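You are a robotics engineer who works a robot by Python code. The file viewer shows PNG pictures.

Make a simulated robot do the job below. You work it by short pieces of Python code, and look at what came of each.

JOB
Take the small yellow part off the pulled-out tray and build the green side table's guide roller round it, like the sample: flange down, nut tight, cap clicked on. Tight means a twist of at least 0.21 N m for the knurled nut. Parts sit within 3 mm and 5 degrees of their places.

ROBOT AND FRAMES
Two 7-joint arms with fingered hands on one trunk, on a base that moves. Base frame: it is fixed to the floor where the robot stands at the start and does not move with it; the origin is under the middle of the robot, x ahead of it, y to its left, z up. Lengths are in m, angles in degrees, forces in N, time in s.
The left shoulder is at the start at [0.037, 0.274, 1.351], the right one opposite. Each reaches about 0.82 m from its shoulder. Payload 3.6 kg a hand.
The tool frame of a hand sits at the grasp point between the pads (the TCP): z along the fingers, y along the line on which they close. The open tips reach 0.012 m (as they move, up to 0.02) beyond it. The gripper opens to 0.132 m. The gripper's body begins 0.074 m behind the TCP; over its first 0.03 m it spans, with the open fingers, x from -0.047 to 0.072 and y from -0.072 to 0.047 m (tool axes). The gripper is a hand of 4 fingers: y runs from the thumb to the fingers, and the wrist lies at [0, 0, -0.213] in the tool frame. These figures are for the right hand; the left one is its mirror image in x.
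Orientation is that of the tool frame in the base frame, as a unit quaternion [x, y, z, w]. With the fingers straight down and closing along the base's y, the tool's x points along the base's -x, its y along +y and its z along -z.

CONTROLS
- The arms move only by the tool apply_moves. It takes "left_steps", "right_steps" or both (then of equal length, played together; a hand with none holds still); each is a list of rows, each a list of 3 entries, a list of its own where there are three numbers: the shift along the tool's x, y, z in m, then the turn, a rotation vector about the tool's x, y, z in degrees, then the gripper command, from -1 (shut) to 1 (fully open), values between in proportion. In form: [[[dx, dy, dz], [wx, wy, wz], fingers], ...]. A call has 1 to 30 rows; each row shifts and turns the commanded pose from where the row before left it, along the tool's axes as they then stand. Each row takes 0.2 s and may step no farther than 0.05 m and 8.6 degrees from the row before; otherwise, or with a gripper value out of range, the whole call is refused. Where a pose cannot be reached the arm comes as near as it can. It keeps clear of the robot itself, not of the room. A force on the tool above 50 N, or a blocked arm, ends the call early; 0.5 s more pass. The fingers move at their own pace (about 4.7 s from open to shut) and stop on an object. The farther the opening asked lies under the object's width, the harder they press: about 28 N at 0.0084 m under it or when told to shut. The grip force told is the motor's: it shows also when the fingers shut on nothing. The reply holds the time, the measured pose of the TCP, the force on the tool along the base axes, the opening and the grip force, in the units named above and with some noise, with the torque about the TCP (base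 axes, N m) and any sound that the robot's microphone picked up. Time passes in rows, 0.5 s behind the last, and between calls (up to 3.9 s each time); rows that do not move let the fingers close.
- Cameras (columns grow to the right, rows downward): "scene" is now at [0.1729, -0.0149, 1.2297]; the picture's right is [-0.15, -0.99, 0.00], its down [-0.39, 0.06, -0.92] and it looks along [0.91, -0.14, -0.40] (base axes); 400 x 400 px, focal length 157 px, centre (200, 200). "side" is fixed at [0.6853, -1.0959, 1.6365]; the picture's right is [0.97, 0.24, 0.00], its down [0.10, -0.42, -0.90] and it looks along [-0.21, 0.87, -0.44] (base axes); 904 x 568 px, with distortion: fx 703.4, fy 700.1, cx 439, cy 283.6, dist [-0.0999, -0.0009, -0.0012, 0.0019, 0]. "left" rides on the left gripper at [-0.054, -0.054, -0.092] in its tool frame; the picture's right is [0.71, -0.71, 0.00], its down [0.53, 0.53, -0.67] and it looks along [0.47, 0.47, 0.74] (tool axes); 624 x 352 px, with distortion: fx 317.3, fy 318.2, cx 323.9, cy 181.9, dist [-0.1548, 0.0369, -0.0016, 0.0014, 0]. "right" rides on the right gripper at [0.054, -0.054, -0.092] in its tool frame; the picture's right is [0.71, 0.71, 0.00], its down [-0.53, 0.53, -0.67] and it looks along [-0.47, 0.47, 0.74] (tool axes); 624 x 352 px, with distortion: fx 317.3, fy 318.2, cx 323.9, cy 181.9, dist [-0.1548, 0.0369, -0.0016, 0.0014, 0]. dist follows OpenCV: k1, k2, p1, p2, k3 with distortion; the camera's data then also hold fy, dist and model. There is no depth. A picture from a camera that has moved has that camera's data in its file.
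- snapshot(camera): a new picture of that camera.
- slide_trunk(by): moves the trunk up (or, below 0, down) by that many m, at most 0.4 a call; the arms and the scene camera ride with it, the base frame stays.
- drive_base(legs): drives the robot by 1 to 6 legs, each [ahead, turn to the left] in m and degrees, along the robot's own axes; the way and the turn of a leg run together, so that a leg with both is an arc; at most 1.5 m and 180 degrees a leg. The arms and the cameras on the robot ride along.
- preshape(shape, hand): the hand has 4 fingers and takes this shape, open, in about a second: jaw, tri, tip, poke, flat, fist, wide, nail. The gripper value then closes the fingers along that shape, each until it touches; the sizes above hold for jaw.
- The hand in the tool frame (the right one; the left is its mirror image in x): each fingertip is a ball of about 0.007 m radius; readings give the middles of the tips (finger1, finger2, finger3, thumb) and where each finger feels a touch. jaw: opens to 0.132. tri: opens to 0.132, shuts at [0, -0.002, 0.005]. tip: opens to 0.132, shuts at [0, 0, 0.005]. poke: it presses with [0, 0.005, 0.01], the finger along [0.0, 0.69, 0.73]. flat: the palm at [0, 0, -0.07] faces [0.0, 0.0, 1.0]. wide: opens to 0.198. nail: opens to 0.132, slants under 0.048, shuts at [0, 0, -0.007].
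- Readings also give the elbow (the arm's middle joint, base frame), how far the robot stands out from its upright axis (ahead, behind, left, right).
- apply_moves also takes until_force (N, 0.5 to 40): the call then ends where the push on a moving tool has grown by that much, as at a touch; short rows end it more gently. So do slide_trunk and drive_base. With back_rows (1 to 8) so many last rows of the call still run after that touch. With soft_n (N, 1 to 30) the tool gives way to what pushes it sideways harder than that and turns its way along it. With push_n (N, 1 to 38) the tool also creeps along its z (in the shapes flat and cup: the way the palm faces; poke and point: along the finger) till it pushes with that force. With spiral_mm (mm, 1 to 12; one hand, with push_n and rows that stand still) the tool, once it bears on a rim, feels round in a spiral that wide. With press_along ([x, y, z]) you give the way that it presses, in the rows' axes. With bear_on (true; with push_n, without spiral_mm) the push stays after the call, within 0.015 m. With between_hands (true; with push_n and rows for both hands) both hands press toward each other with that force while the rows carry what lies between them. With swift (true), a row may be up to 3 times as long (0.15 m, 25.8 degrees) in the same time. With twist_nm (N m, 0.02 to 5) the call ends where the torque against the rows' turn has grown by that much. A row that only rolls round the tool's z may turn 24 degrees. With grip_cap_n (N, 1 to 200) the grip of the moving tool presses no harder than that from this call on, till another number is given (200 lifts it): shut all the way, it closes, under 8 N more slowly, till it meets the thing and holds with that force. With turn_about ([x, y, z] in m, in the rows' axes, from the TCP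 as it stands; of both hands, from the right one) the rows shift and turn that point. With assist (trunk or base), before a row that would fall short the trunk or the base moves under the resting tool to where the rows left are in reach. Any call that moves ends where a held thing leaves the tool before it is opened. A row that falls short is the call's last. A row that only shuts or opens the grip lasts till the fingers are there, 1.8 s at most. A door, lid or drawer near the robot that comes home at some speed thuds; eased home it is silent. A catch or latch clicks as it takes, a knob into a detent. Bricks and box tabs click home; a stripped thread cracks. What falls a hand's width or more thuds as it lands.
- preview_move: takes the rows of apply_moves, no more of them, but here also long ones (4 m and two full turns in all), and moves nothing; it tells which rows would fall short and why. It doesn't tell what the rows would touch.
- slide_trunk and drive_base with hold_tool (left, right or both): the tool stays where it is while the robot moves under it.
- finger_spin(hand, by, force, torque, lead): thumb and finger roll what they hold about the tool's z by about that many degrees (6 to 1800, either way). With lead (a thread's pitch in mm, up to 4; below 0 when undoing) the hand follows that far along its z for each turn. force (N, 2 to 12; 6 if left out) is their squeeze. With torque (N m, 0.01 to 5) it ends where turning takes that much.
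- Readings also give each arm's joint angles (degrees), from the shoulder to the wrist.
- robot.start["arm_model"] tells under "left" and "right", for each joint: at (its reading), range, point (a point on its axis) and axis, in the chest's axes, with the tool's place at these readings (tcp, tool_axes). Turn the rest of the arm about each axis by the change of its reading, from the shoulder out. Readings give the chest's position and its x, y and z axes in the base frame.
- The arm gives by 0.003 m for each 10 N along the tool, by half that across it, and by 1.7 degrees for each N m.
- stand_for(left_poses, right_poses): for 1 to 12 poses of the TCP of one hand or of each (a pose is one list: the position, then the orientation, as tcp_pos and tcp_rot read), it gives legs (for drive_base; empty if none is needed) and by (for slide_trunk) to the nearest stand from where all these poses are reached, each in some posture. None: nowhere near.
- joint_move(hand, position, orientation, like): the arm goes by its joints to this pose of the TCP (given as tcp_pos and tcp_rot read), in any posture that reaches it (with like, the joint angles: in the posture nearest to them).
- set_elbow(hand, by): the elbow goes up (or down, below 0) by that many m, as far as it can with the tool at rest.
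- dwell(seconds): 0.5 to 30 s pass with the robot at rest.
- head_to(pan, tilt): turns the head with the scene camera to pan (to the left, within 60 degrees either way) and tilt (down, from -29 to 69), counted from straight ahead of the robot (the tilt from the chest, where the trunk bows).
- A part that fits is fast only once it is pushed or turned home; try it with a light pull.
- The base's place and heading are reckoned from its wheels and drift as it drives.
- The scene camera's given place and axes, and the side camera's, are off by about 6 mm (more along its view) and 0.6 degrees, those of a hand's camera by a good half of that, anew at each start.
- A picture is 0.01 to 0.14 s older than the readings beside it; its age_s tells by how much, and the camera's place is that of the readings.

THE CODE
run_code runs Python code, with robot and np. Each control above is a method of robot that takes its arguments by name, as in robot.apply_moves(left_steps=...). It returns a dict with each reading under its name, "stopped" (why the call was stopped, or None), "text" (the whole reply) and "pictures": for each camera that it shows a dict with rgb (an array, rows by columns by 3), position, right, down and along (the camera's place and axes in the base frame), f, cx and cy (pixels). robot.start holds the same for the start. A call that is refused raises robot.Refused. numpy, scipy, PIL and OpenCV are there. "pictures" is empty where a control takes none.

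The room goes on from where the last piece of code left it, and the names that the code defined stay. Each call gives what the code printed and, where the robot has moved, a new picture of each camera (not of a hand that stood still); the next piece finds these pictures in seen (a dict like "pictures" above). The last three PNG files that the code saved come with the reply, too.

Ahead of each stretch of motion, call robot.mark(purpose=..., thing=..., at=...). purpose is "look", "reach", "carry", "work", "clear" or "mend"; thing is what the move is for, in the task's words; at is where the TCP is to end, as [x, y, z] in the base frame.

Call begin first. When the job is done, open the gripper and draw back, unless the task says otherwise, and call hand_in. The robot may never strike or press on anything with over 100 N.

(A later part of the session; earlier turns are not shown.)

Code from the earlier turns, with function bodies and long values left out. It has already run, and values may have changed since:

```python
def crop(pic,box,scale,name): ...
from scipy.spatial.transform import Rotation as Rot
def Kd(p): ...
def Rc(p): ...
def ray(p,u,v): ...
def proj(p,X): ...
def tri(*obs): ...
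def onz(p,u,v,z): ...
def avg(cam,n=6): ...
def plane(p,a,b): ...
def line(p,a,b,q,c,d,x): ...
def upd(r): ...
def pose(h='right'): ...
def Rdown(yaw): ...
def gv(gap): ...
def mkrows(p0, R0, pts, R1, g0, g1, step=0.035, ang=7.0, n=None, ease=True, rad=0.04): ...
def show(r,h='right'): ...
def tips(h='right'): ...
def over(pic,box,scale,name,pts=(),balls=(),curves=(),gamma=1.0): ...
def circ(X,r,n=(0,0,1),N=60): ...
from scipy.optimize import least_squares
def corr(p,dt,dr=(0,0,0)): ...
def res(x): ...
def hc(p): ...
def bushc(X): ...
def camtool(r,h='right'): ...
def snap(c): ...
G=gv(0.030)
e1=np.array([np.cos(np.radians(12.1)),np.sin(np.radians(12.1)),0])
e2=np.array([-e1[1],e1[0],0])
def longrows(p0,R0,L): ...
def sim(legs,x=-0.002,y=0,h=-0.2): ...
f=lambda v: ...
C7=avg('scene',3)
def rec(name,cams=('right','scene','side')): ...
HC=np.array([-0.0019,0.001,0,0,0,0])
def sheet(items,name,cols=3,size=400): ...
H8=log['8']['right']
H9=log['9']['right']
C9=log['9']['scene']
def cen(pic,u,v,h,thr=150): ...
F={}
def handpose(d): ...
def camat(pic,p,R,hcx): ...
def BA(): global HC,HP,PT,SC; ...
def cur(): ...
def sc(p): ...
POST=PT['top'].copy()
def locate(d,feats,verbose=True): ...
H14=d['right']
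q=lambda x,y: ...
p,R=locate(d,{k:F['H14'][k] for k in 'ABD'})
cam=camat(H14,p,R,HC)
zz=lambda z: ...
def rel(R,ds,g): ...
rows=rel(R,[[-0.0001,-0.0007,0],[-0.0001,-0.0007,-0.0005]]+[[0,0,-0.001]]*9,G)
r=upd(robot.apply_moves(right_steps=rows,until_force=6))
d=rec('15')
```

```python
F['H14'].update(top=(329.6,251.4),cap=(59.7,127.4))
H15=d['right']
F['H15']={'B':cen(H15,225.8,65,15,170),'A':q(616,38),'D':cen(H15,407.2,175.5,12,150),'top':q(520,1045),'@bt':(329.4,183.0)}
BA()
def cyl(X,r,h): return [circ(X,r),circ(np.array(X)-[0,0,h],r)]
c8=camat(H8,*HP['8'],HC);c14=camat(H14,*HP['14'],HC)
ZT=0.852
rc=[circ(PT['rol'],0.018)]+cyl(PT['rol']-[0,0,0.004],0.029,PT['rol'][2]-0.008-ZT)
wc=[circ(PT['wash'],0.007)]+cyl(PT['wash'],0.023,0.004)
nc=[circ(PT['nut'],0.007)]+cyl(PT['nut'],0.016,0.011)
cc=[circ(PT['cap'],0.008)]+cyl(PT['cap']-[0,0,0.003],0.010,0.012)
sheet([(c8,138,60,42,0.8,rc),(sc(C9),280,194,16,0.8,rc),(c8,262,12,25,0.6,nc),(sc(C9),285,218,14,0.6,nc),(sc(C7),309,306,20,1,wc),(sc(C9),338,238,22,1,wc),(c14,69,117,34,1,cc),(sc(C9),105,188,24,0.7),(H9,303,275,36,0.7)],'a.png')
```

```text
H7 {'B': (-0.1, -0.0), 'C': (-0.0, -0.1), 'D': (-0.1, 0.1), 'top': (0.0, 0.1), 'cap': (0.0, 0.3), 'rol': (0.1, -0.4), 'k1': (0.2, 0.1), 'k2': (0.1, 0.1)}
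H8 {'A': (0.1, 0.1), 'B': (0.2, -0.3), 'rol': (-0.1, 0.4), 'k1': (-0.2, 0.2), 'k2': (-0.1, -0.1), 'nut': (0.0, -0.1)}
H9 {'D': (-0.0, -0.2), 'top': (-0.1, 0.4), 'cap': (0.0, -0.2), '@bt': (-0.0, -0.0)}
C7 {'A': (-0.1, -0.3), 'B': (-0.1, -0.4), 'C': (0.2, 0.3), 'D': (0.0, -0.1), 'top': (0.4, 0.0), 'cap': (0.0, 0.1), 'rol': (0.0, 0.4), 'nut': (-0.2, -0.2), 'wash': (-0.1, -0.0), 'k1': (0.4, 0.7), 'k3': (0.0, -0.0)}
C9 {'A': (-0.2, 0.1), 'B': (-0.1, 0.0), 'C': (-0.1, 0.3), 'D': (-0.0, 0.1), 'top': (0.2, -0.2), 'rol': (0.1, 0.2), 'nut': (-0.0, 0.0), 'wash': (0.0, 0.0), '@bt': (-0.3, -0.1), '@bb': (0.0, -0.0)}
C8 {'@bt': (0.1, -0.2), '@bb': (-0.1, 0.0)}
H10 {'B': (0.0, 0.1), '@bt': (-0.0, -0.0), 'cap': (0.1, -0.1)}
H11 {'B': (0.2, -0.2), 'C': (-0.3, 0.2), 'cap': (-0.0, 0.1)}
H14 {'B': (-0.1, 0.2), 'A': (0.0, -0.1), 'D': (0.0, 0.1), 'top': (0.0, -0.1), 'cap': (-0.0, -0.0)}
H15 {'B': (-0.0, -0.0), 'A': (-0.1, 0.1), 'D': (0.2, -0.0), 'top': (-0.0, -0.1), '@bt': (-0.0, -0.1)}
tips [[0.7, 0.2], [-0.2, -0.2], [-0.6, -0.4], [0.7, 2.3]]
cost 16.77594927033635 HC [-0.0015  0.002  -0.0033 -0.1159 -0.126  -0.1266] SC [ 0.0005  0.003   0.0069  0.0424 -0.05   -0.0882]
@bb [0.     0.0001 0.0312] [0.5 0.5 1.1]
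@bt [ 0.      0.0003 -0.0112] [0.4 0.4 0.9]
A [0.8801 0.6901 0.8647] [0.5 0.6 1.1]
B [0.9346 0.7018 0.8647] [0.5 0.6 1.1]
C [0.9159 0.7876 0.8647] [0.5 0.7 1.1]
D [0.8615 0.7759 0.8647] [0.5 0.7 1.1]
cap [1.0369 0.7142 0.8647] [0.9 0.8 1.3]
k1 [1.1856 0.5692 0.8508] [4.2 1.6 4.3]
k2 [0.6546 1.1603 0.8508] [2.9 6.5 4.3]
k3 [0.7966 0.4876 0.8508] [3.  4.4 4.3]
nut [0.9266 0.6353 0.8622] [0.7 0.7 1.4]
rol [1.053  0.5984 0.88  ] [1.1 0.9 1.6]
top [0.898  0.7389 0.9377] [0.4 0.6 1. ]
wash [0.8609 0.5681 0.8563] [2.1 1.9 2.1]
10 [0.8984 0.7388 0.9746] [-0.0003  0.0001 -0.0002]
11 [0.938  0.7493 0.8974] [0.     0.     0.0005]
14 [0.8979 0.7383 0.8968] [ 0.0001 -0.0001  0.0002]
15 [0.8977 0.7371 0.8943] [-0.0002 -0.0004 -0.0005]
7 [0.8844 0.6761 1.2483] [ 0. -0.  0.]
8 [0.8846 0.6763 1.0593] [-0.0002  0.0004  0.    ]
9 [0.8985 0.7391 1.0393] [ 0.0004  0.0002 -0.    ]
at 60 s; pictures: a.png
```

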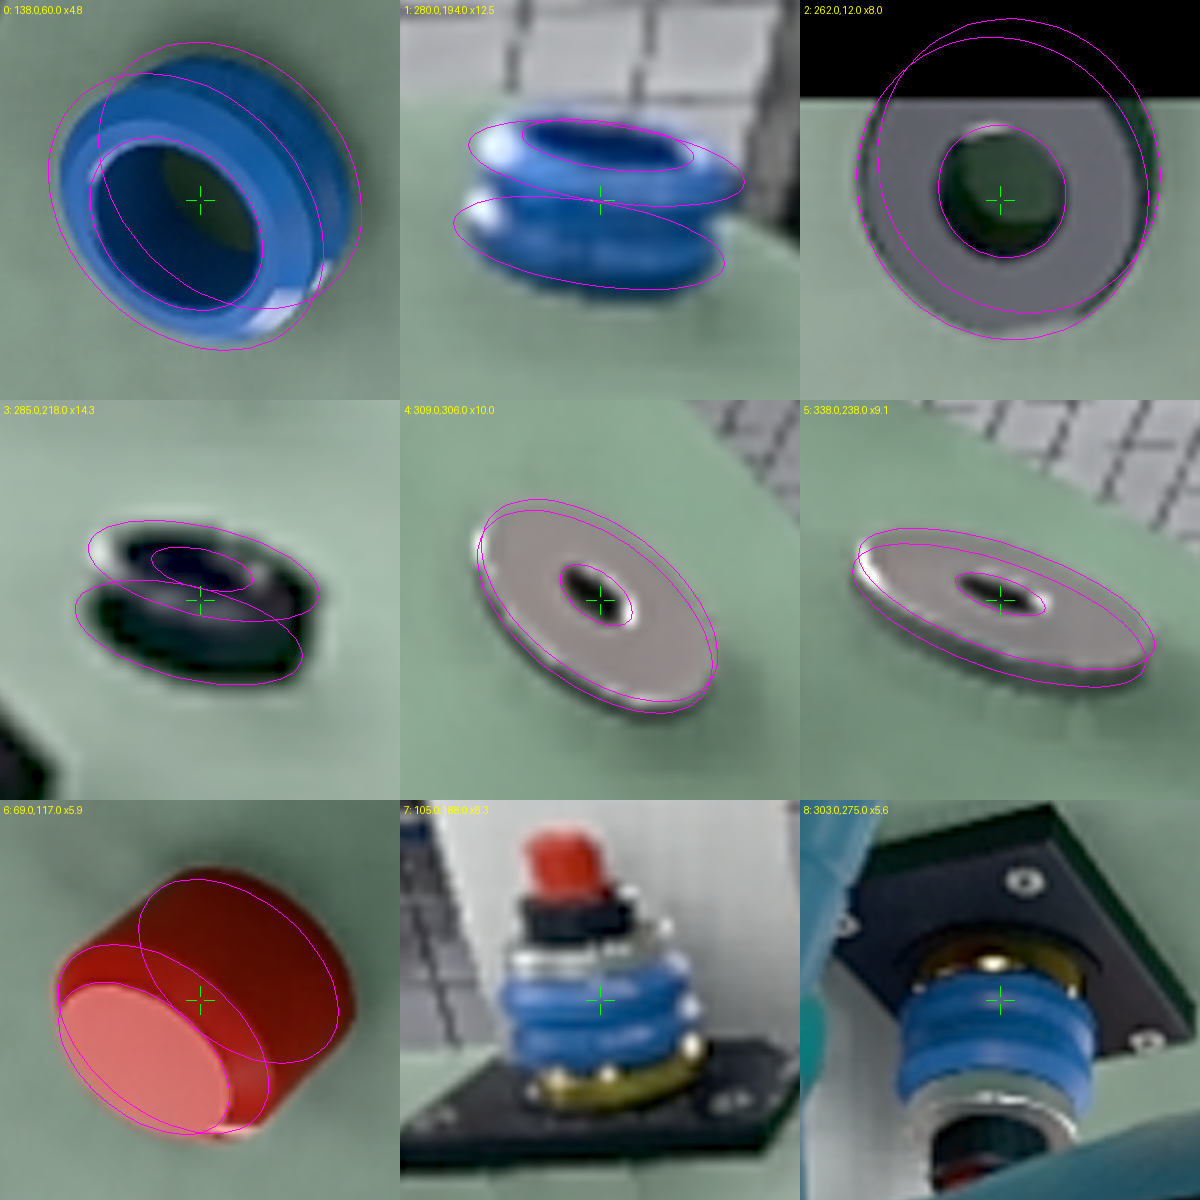

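```python
POST=PT['top'].copy()
n1,d1=plane(sc(C7),(100,195.3),(280,187.3));n2,d2=plane(sc(C9),(100,138),(280,138.3))
X=np.linalg.solve(np.array([n1,n2,e2]),[d1,d2,0.37]);print('fence rail',X,X@e1,PT['rol']@e1)
p,R=HP['15']
ROL=PT['rol'].copy()
open_rows=[[[0,0,0],[0,0,0],gv(0.046)]]
rows=mkrows(p,R,[[p[0],p[1],0.985],[ROL[0],ROL[1],0.95],[ROL[0],ROL[1],0.871]],Rdown(35),gv(0.05),gv(0.076),step=0.022,rad=0.035)
print(len(rows),robot.preview_move(right_steps=rows)['text'])
```

```text
fence rail [1.2277 0.6416 1.013 ] 1.3349091998950422 1.155036498794961
21 every row is in reach
right fingertips at the last pose, as now bent (base frame): [[1.036, 0.588, 0.867], [1.041, 0.618, 0.866], [1.071, 0.612, 0.866], [1.066, 0.583, 0.867]]
at 60 s; pictures: scene, side
```

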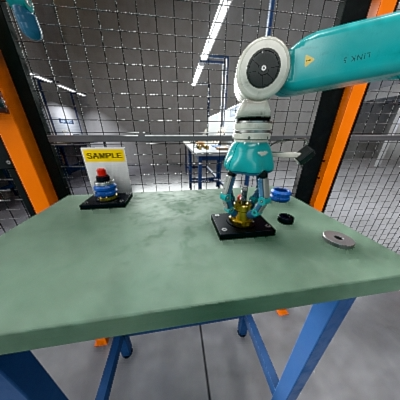

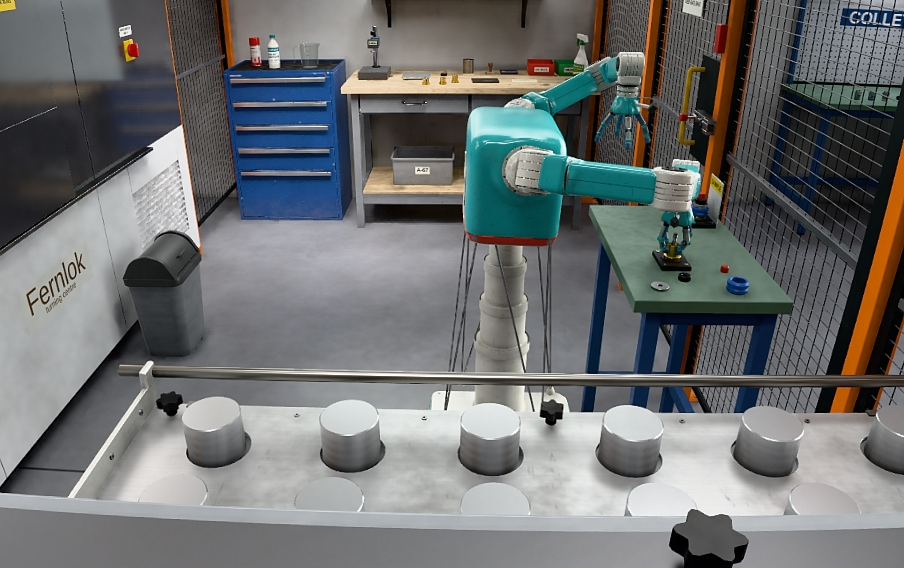

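```python
robot.mark(purpose='clear',thing='small yellow part',at=[p[0],p[1],0.96])
rows=[[[0,0,0],[0,0,0],gv(0.046)]]+mkrows(p,R,[[p[0],p[1],0.96]],Rdown(35),gv(0.05),gv(0.066),step=0.02)
r=upd(robot.apply_moves(right_steps=rows)); print(r['stopped'],r['right_tcp_pos'],r['right_finger_gap'])
assert r['stopped'] is None and r['right_tcp_pos'][2]>0.955
p,R=cur()
robot.mark(purpose='reach',thing='blue roller',at=[ROL[0],ROL[1],0.870])
rows=mkrows(p,R,[[ROL[0],ROL[1],0.96],[ROL[0],ROL[1],0.902]],Rdown(35),gv(0.076),gv(0.076),step=0.028,rad=0.05)
r=upd(robot.apply_moves(right_steps=rows)); show(r)
d=rec('16');print(handpose(d)[::2])
p,R=cur();cam=camat(d['right'],p,R,HC)
def rolc(X): return [circ(X,0.018),circ(X,0.0225)]+cyl(X-[0,0,0.005],0.027,0.02)
over(cam,(200,20,460,260),4,'a.png',curves=rolc(ROL)); over(d['scene'],(200,140,330,250),8,'b.png',gamma=0.7)
```

```text
None [0.8979, 0.7382, 0.9608] 0.0657
stopped None t 65.4
  right_tcp_pos [1.0532, 0.598, 0.9023]
  right_tcp_rot [-0.3, 0.954, 0.0, 0.001]
  right_wrist_force [0.2, 0.6, 0.5]
  right_moment [0.01, 0.02, -0.04]
  right_finger_gap 0.0755
  right_grasp_force 0.0
  right_shape jaw
  right_fingertips [[0.044, -0.0003, 0.0059], [0.0001, 0.0452, 0.005], [-0.0448, 0.0002, 0.0053], [0.0004, -0.0444, 0.0045]]
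  right_joint angles [80.0, 53.8, -76.2, 71.5, -87.0, 83.5, 100.9]
  right_elbow [0.8321, 0.4162, 1.1461]
  right joints allow a turn about the tool's z of [70.0, -270.0]
  robot x, y, heading [0.4359, 0.7808, 12.0]
  chest position [0.44, 0.7849, 1.1288]
(array([1.0532, 0.598 , 0.9023]), array([1.0539, 0.598 , 0.9024]))
at 65 s; pictures: scene, right, side, a.png, b.png
```

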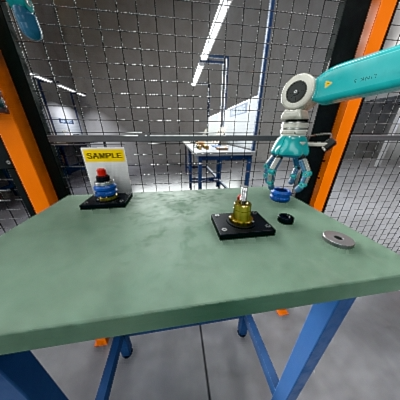

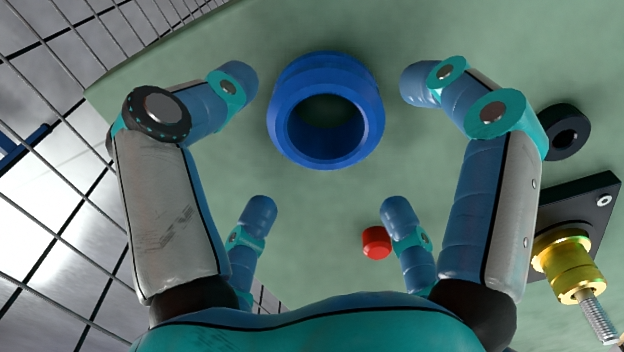

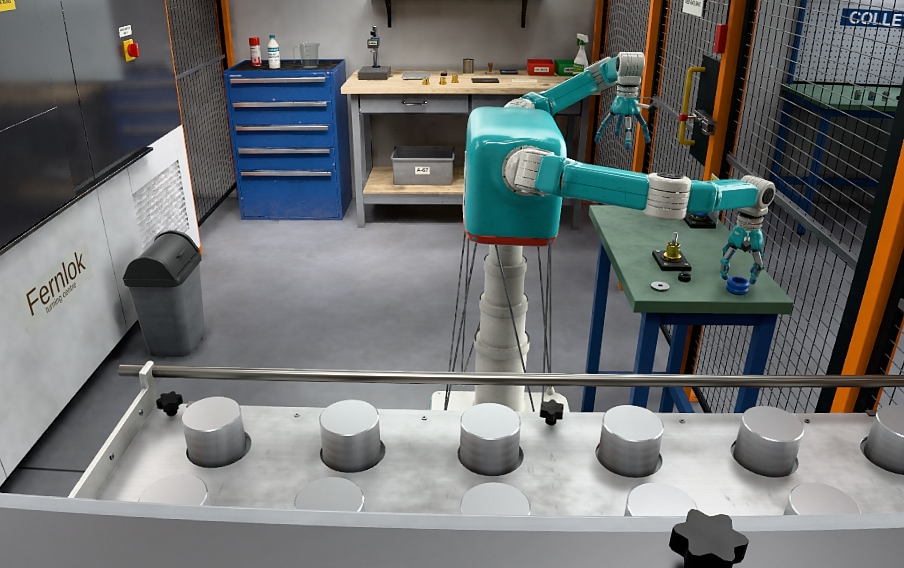

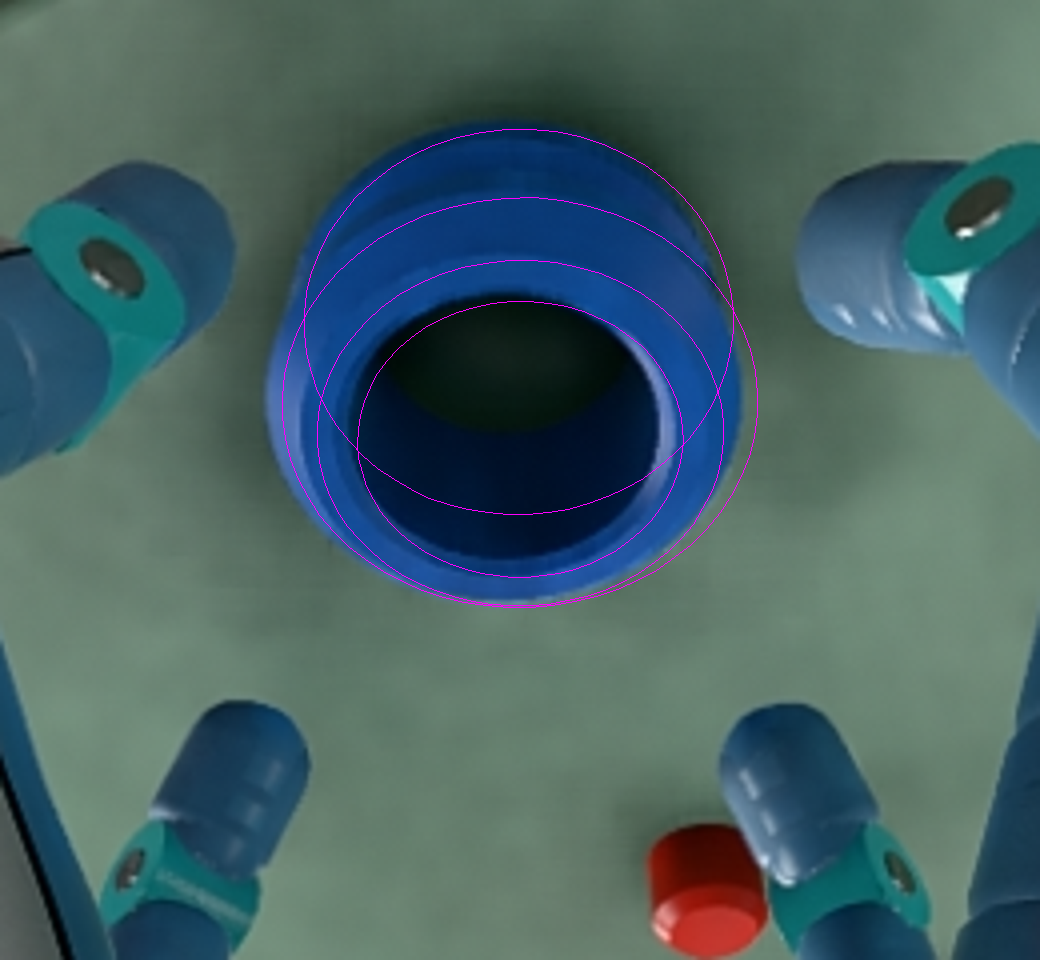

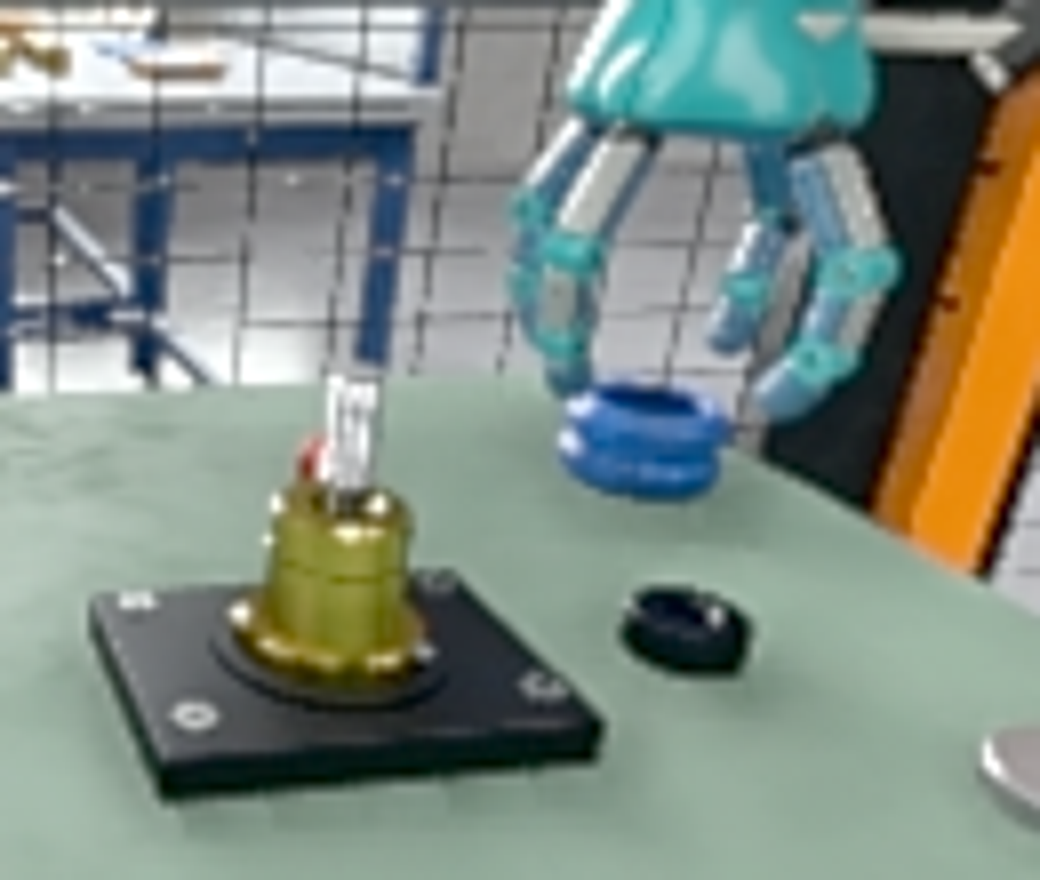

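```python
uv=proj(cam,ROL)[0]+np.array([-15,-6])/4
X=onz(cam,*uv,0.879);print(uv,X);assert np.linalg.norm(X-ROL)<0.004
F['H16']={'rol':tuple(uv)}
rows=mkrows(p,R,[[X[0],X[1],0.8695]],Rdown(35),gv(0.076),gv(0.066),step=0.005)
r=upd(robot.apply_moves(right_steps=rows,until_force=4)); print(r['stopped'],r['right_tcp_pos'])
assert r['stopped'] is None
G=gv(0.044)
r=upd(robot.apply_moves(right_steps=[[[0,0,0],[0,0,0],G]]*2,grip_cap_n=6)); show(r)
d=rec('17');print(handpose(d)[::2])
over(d['right'],(180,20,480,260),4,'a.png',gamma=0.8); over(d['scene'],(245,150,320,215),12,'b.png',gamma=0.7)
```

```text
[325.818  130.5396] [1.0546 0.598  0.879 ]
None [1.0541, 0.5975, 0.8692]
stopped None t 69.0
  right_tcp_pos [1.0542, 0.5976, 0.8696]
  right_tcp_rot [-0.299, 0.954, -0.001, 0.001]
  right_wrist_force [-0.2, 0.4, -0.2]
  right_mean force [0.08, -0.06, 0.23]
  right_moment [-0.02, 0.0, 0.01]
  right_finger_gap 0.0528
  right_grasp_force 6.1
  right_shape jaw
  right_fingertips [[0.0326, 0.0004, 0.0049], [-0.0001, 0.03, 0.005], [-0.0305, -0.0006, 0.0046], [0.0007, -0.0329, 0.0046]]
  right_touch [[0.0277, -0.0017, 0.0045], [0.0008, 0.0259, 0.0053], [-0.0258, -0.0007, 0.0047], [0.0012, -0.0278, 0.0052]]
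  right_joint angles [77.3, 52.3, -77.0, 70.1, -88.6, 80.3, 100.5]
  right_elbow [0.8328, 0.4161, 1.1292]
  right joints allow a turn about the tool's z of [70.0, -270.0]
  robot x, y, heading [0.4359, 0.7808, 12.0]
  chest position [0.4399, 0.785, 1.1288]
(array([1.0542, 0.5976, 0.8696]), array([1.0553, 0.5983, 0.8696]))
at 69 s; pictures: scene, right, side, a.png, b.png
```

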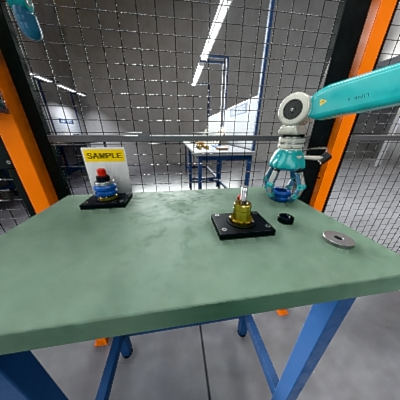

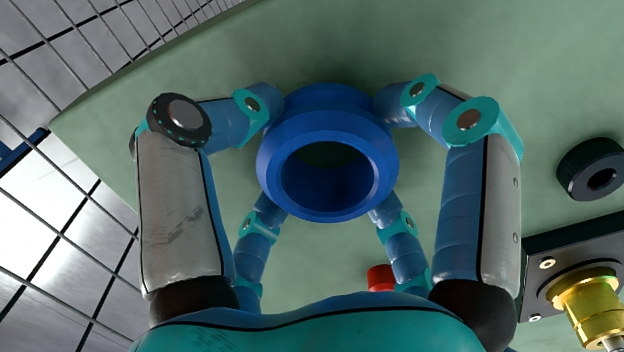

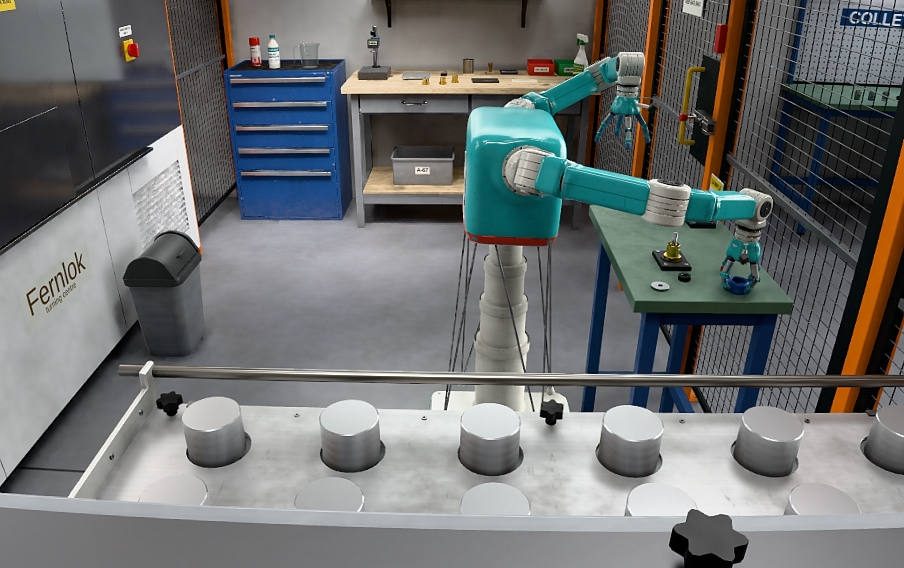

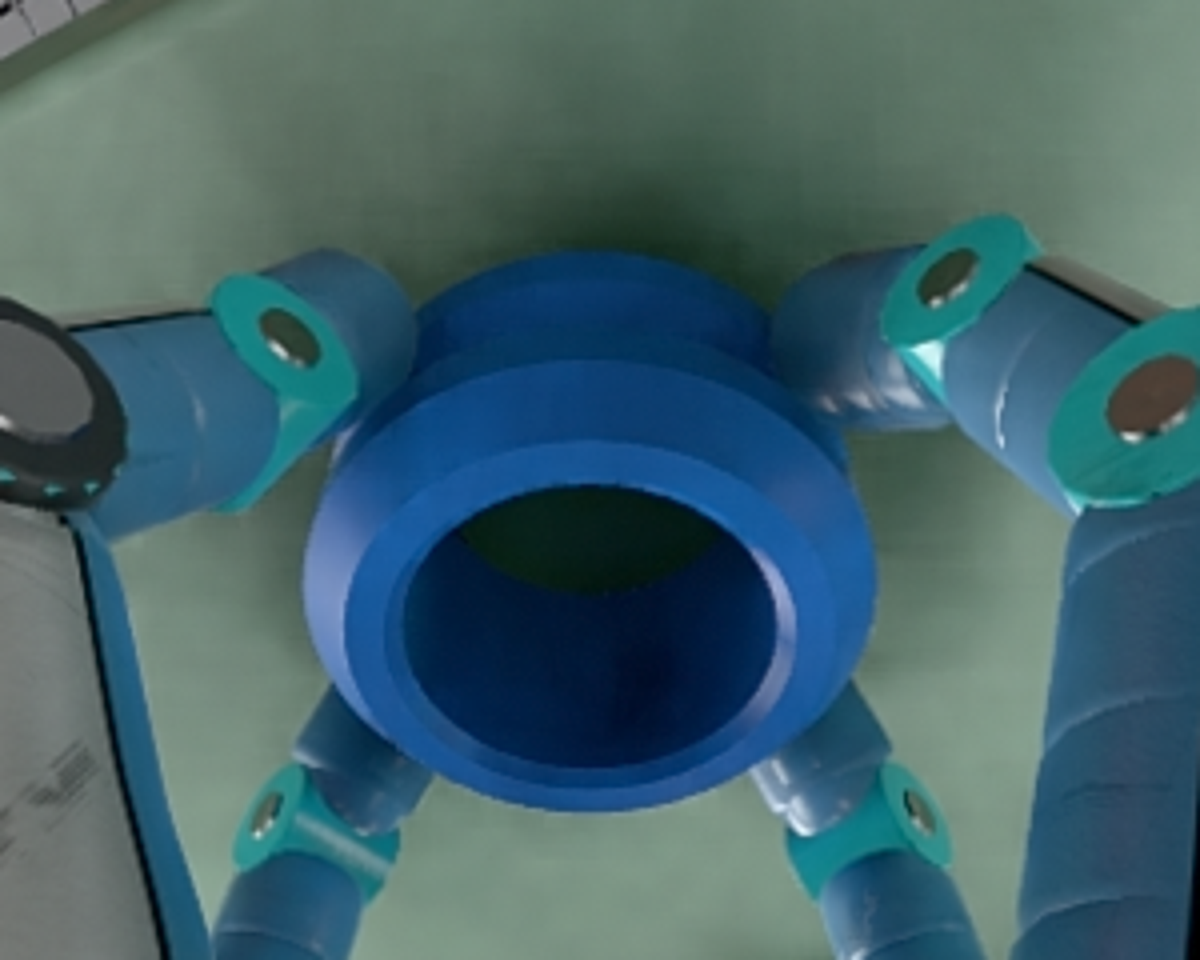

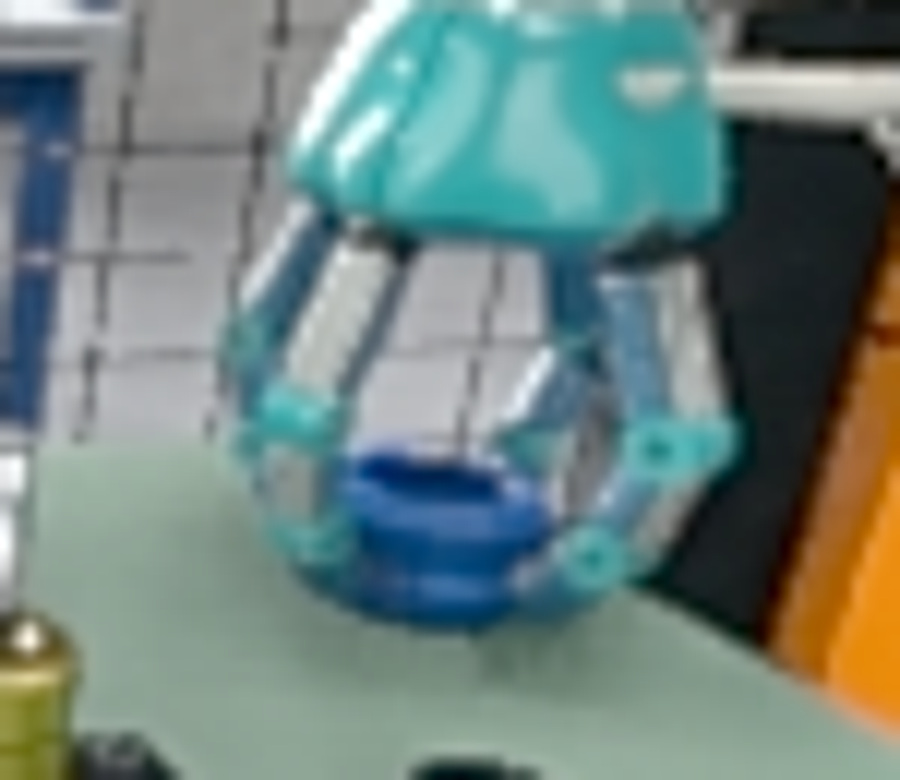

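```python
p,R=cur()
T=np.array([0.8976,0.7391])
robot.mark(purpose='carry',thing='blue roller',at=[T[0],T[1],0.892])
rows=mkrows(p,R,[[p[0],p[1],0.975],[T[0],T[1],0.992],[T[0],T[1],0.934]],Rdown(35),G,G,step=0.02,rad=0.03)
print(len(rows))
r=upd(robot.apply_moves(right_steps=rows)); show(r)
d=rec('18');print(handpose(d)[::2])
over(d['right'],(180,0,480,240),4,'a.png',gamma=0.8); over(d['scene'],(200,150,290,240),10,'b.png',gamma=0.7)
```

```text
23
stopped None t 74.1
  right_tcp_pos [0.8953, 0.7395, 0.9348]
  right_tcp_rot [-0.303, 0.953, 0.003, 0.0]
  right_wrist_force [0.7, -0.1, -0.8]
  right_moment [-0.01, -0.03, 0.03]
  right_finger_gap 0.0529
  right_grasp_force 6.3
  right_shape jaw
  right_fingertips [[0.0326, 0.0004, 0.0049], [-0.0001, 0.03, 0.005], [-0.0305, -0.0006, 0.0046], [0.0007, -0.0329, 0.0046]]
  right_touch [[0.0267, -0.001, 0.0045], [0.0013, 0.026, 0.0053], [-0.0262, -0.0014, 0.0048], [0.0012, -0.028, 0.0038]]
  right_joint angles [87.1, 48.1, -76.5, 103.6, -86.3, 84.9, 139.8]
  right_elbow [0.8415, 0.452, 1.1711]
  right joints allow a turn about the tool's z of [30.0, -310.0]
  robot x, y, heading [0.4359, 0.7808, 12.0]
  chest position [0.4399, 0.785, 1.1289]
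(array([0.8953, 0.7395, 0.9348]), array([0.8965, 0.7375, 0.9353]))
at 74 s; pictures: scene, right, side, a.png, b.png
```

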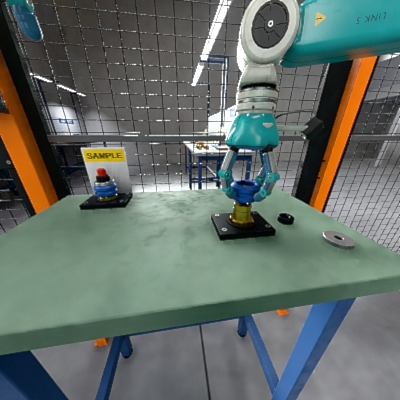

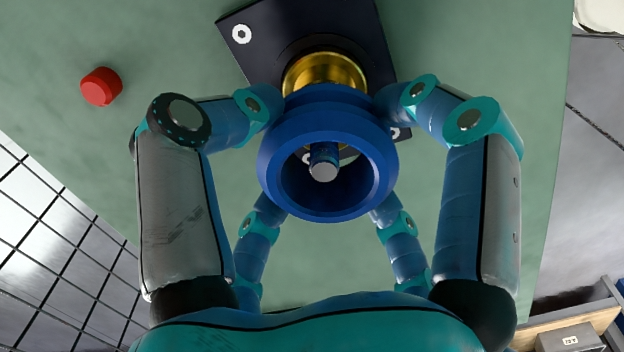

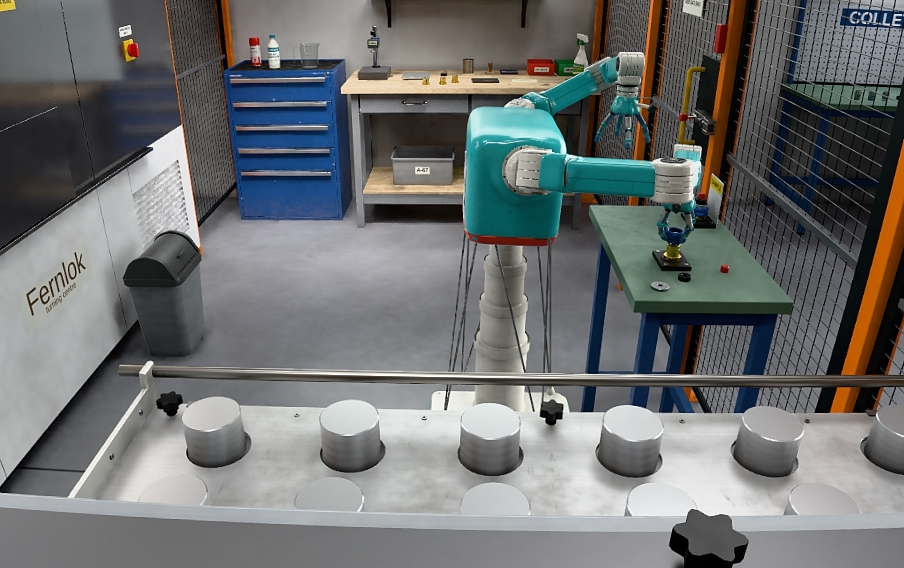

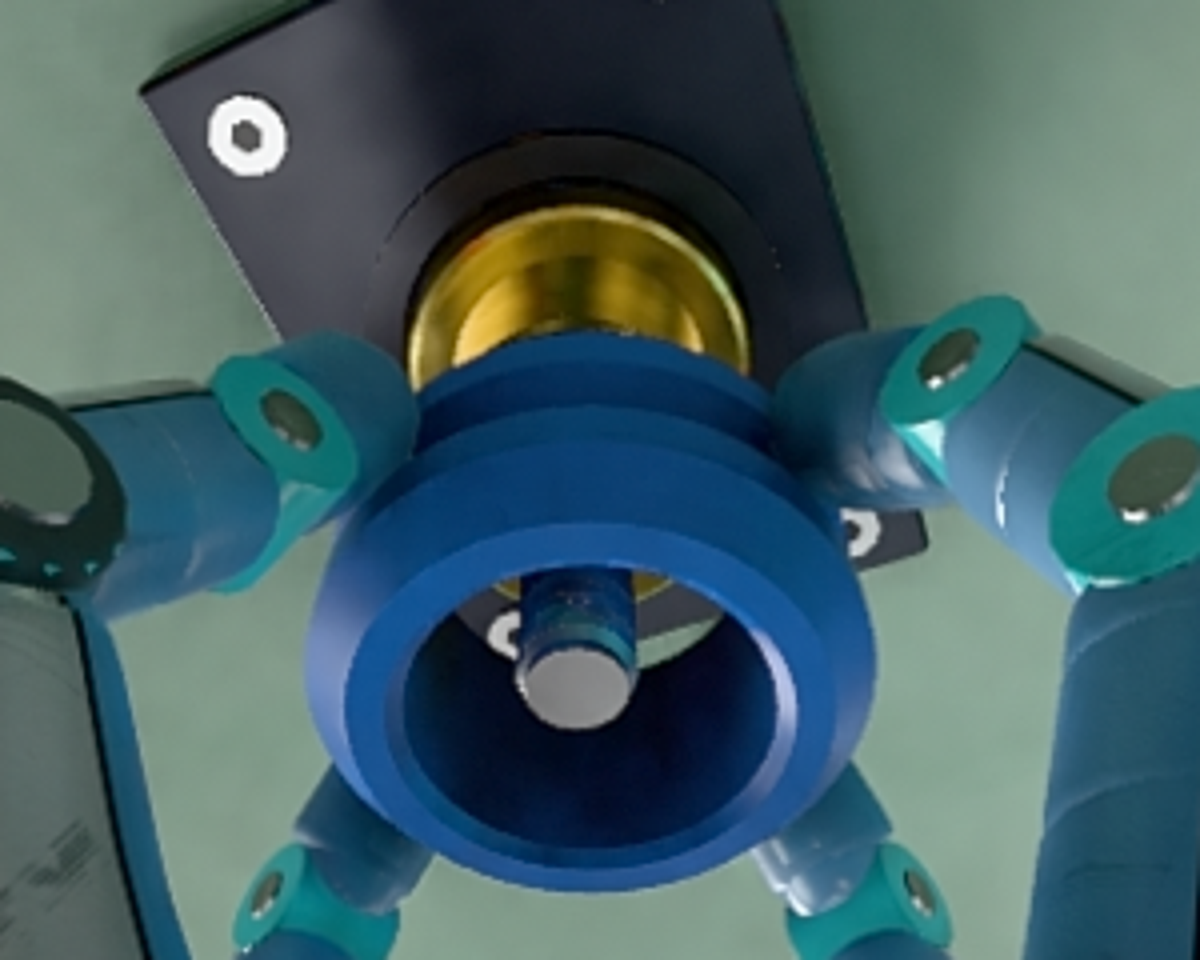

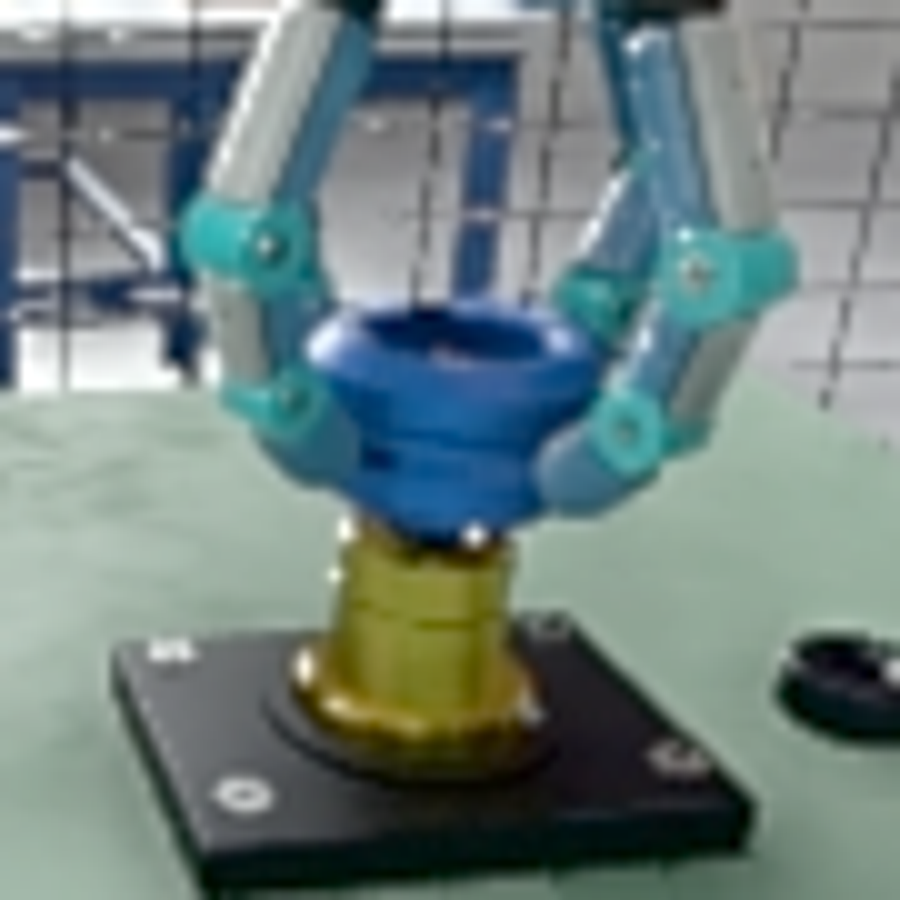

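```python
H18=d['right'];q=lambda x,y:(180+x/4-.5,y/4-.5)
ft={'B':cen(H18,241.3,33.3,13,170),'top':q(576,687)}
p,R=locate(d,ft);print(p,np.degrees((Rdown(35).inv()*R).as_rotvec()))
camT=camat(H18,np.zeros(3),Rot.identity(),HC)
def fitcirc(cam,uvs,z=None,rad=None,z0=0):
    def res(x):
        zz=x[2] if z is None else z; rr=x[2] if z is not None else rad
        return [np.linalg.norm(onz(cam,u,v,zz)[:2]-x[:2])-rr for u,v in uvs]
    zi=z0 if z is None else z
    c=np.mean([onz(cam,u,v,zi) for u,v in uvs],0)
    s=least_squares(res,[c[0],c[1],zi if z is None else 0.01],x_scale=1e-3);return s.x,np.round(np.abs(s.fun).max()*1e3,2)
print('ridge',fitcirc(camT,[q(305,670),q(877,672),q(592,441),q(345,555),q(838,555),q(330,755),q(850,755)],rad=0.027))
print('top',fitcirc(camT,[q(345,705),q(836,705),q(591,521),q(590,892)],z=-0.0095))
cam=camat(H18,p,R,HC)
print('flange',fitcirc(cam,[q(409,360),q(751,360),q(580,205),q(455,255),q(706,255)],z=0.871))
BU=np.array([0.8975,0.7375,0.9055])
Xr=p+R.apply([0.001,-0.0012,-0.0095])
over(cam,(240,20,420,240),5,'a.png',curves=rolc(Xr)+[circ(BU,0.0168),circ(BU-[0,0,0.0345],0.023)],gamma=0.7)
over(sc(d['scene']),(215,170,275,235),14,'b.png',curves=rolc(Xr)+[circ(BU,0.0168),circ(BU-[0,0,0.0345],0.023)],gamma=0.7)
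```

```text
readings [0.8959 0.7385 0.9351] shift mm [-0.01 -0.77 -0.42] cost 1.77
[0.8959 0.7377 0.9346] [-0.358  -0.0689 -0.2565]
ridge (array([-0.0012,  0.0004, -0.0048]), np.float64(0.17))
top (array([-0.0014,  0.0005,  0.0226]), np.float64(0.06))
flange (array([0.8977, 0.7396, 0.0234]), np.float64(0.02))
at 74 s; pictures: a.png, b.png
```

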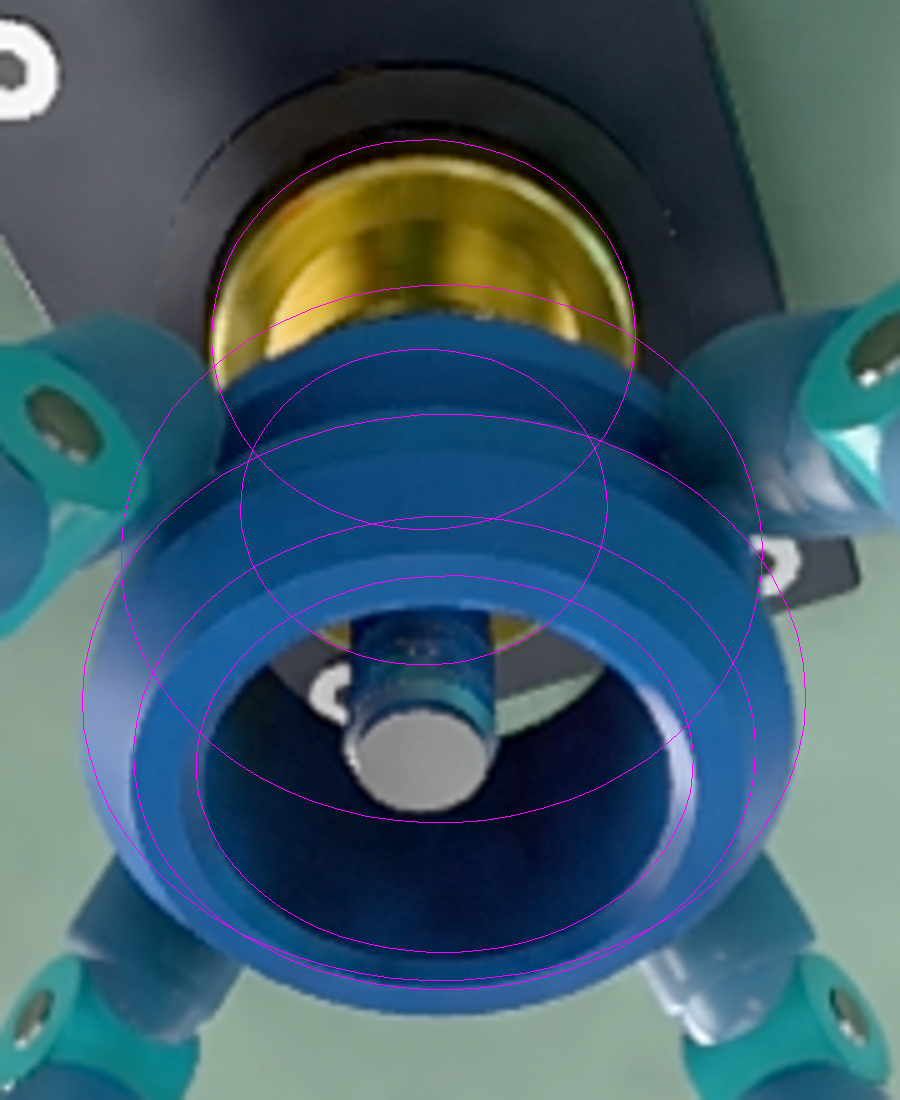

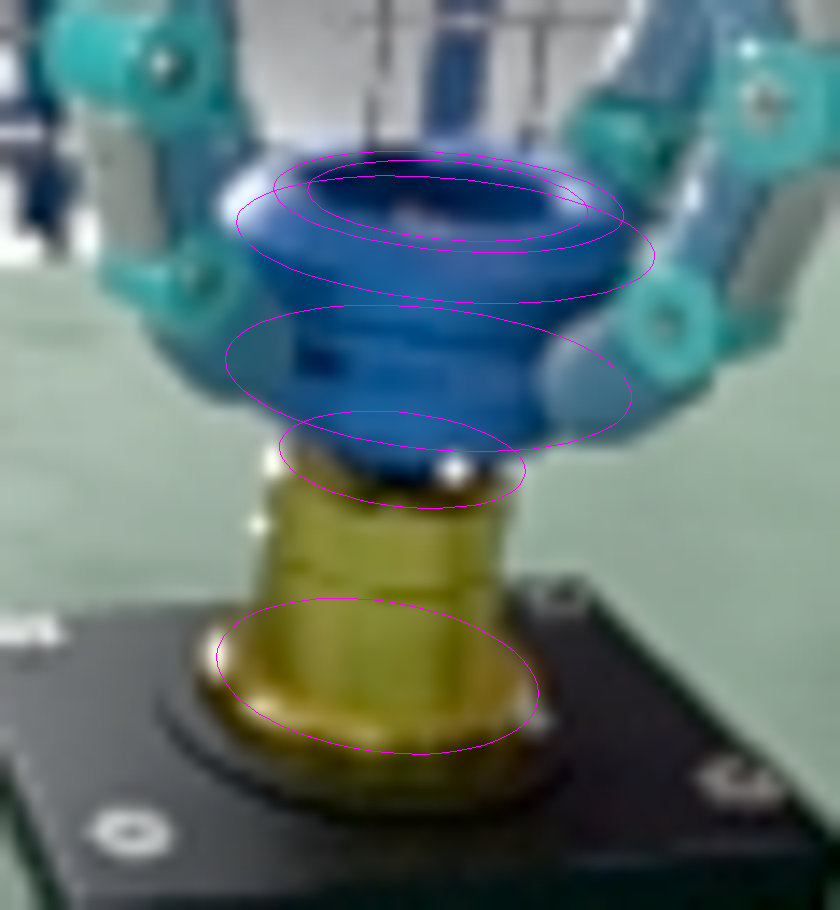

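```python
T=p[:2]+[0.0011,0.0006]
rows=mkrows(p,R,[[T[0],T[1],0.931]],Rdown(35),G,G,n=2,ease=False)+rel(Rdown(35),[[0,0,-0.0025]]*4+[[0,0,-0.004]]*6+[[0,0,-0.002]]*5,G)
r=upd(robot.apply_moves(right_steps=rows,until_force=5)); show(r)
d=rec('19');print(handpose(d)[::2])
over(d['right'],(180,20,480,290),4,'a.png',gamma=0.8); over(d['scene'],(200,150,290,240),10,'b.png',gamma=0.7)
```

```text
stopped stopped in row 17 (right hand): the force on the tool changed by as much as was asked; the commanded pose now lies on the row's line, as far along as the tool got t 77.9
  right_tcp_pos [0.8961, 0.7395, 0.8924]
  right_tcp_rot [-0.298, 0.954, -0.001, 0.001]
  right_wrist_force [-0.3, -0.1, 0.1]
  right_moment [0.03, 0.03, 0.01]
  right_finger_gap 0.0531
  right_grasp_force 5.3
  right_shape jaw
  right_fingertips [[0.0326, 0.0004, 0.0049], [-0.0001, 0.03, 0.005], [-0.0305, -0.0006, 0.0046], [-0.0001, -0.0326, 0.0038]]
  right_touch [[0.0281, -0.0013, 0.0054], [0.0017, 0.0259, 0.0044], [-0.0259, -0.0013, 0.0052], [0.0011, -0.0281, 0.0039]]
  right_joint angles [83.6, 46.0, -79.1, 102.6, -91.0, 81.9, 140.8]
  right_elbow [0.8423, 0.4564, 1.1504]
  right joints allow a turn about the tool's z of [30.0, -310.0]
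  robot x, y, heading [0.4359, 0.7808, 12.0]
  chest position [0.4398, 0.7849, 1.1288]
(array([0.8961, 0.7395, 0.8924]), array([0.8977, 0.7398, 0.8926]))
at 78 s; pictures: scene, right, side, a.png, b.png
```

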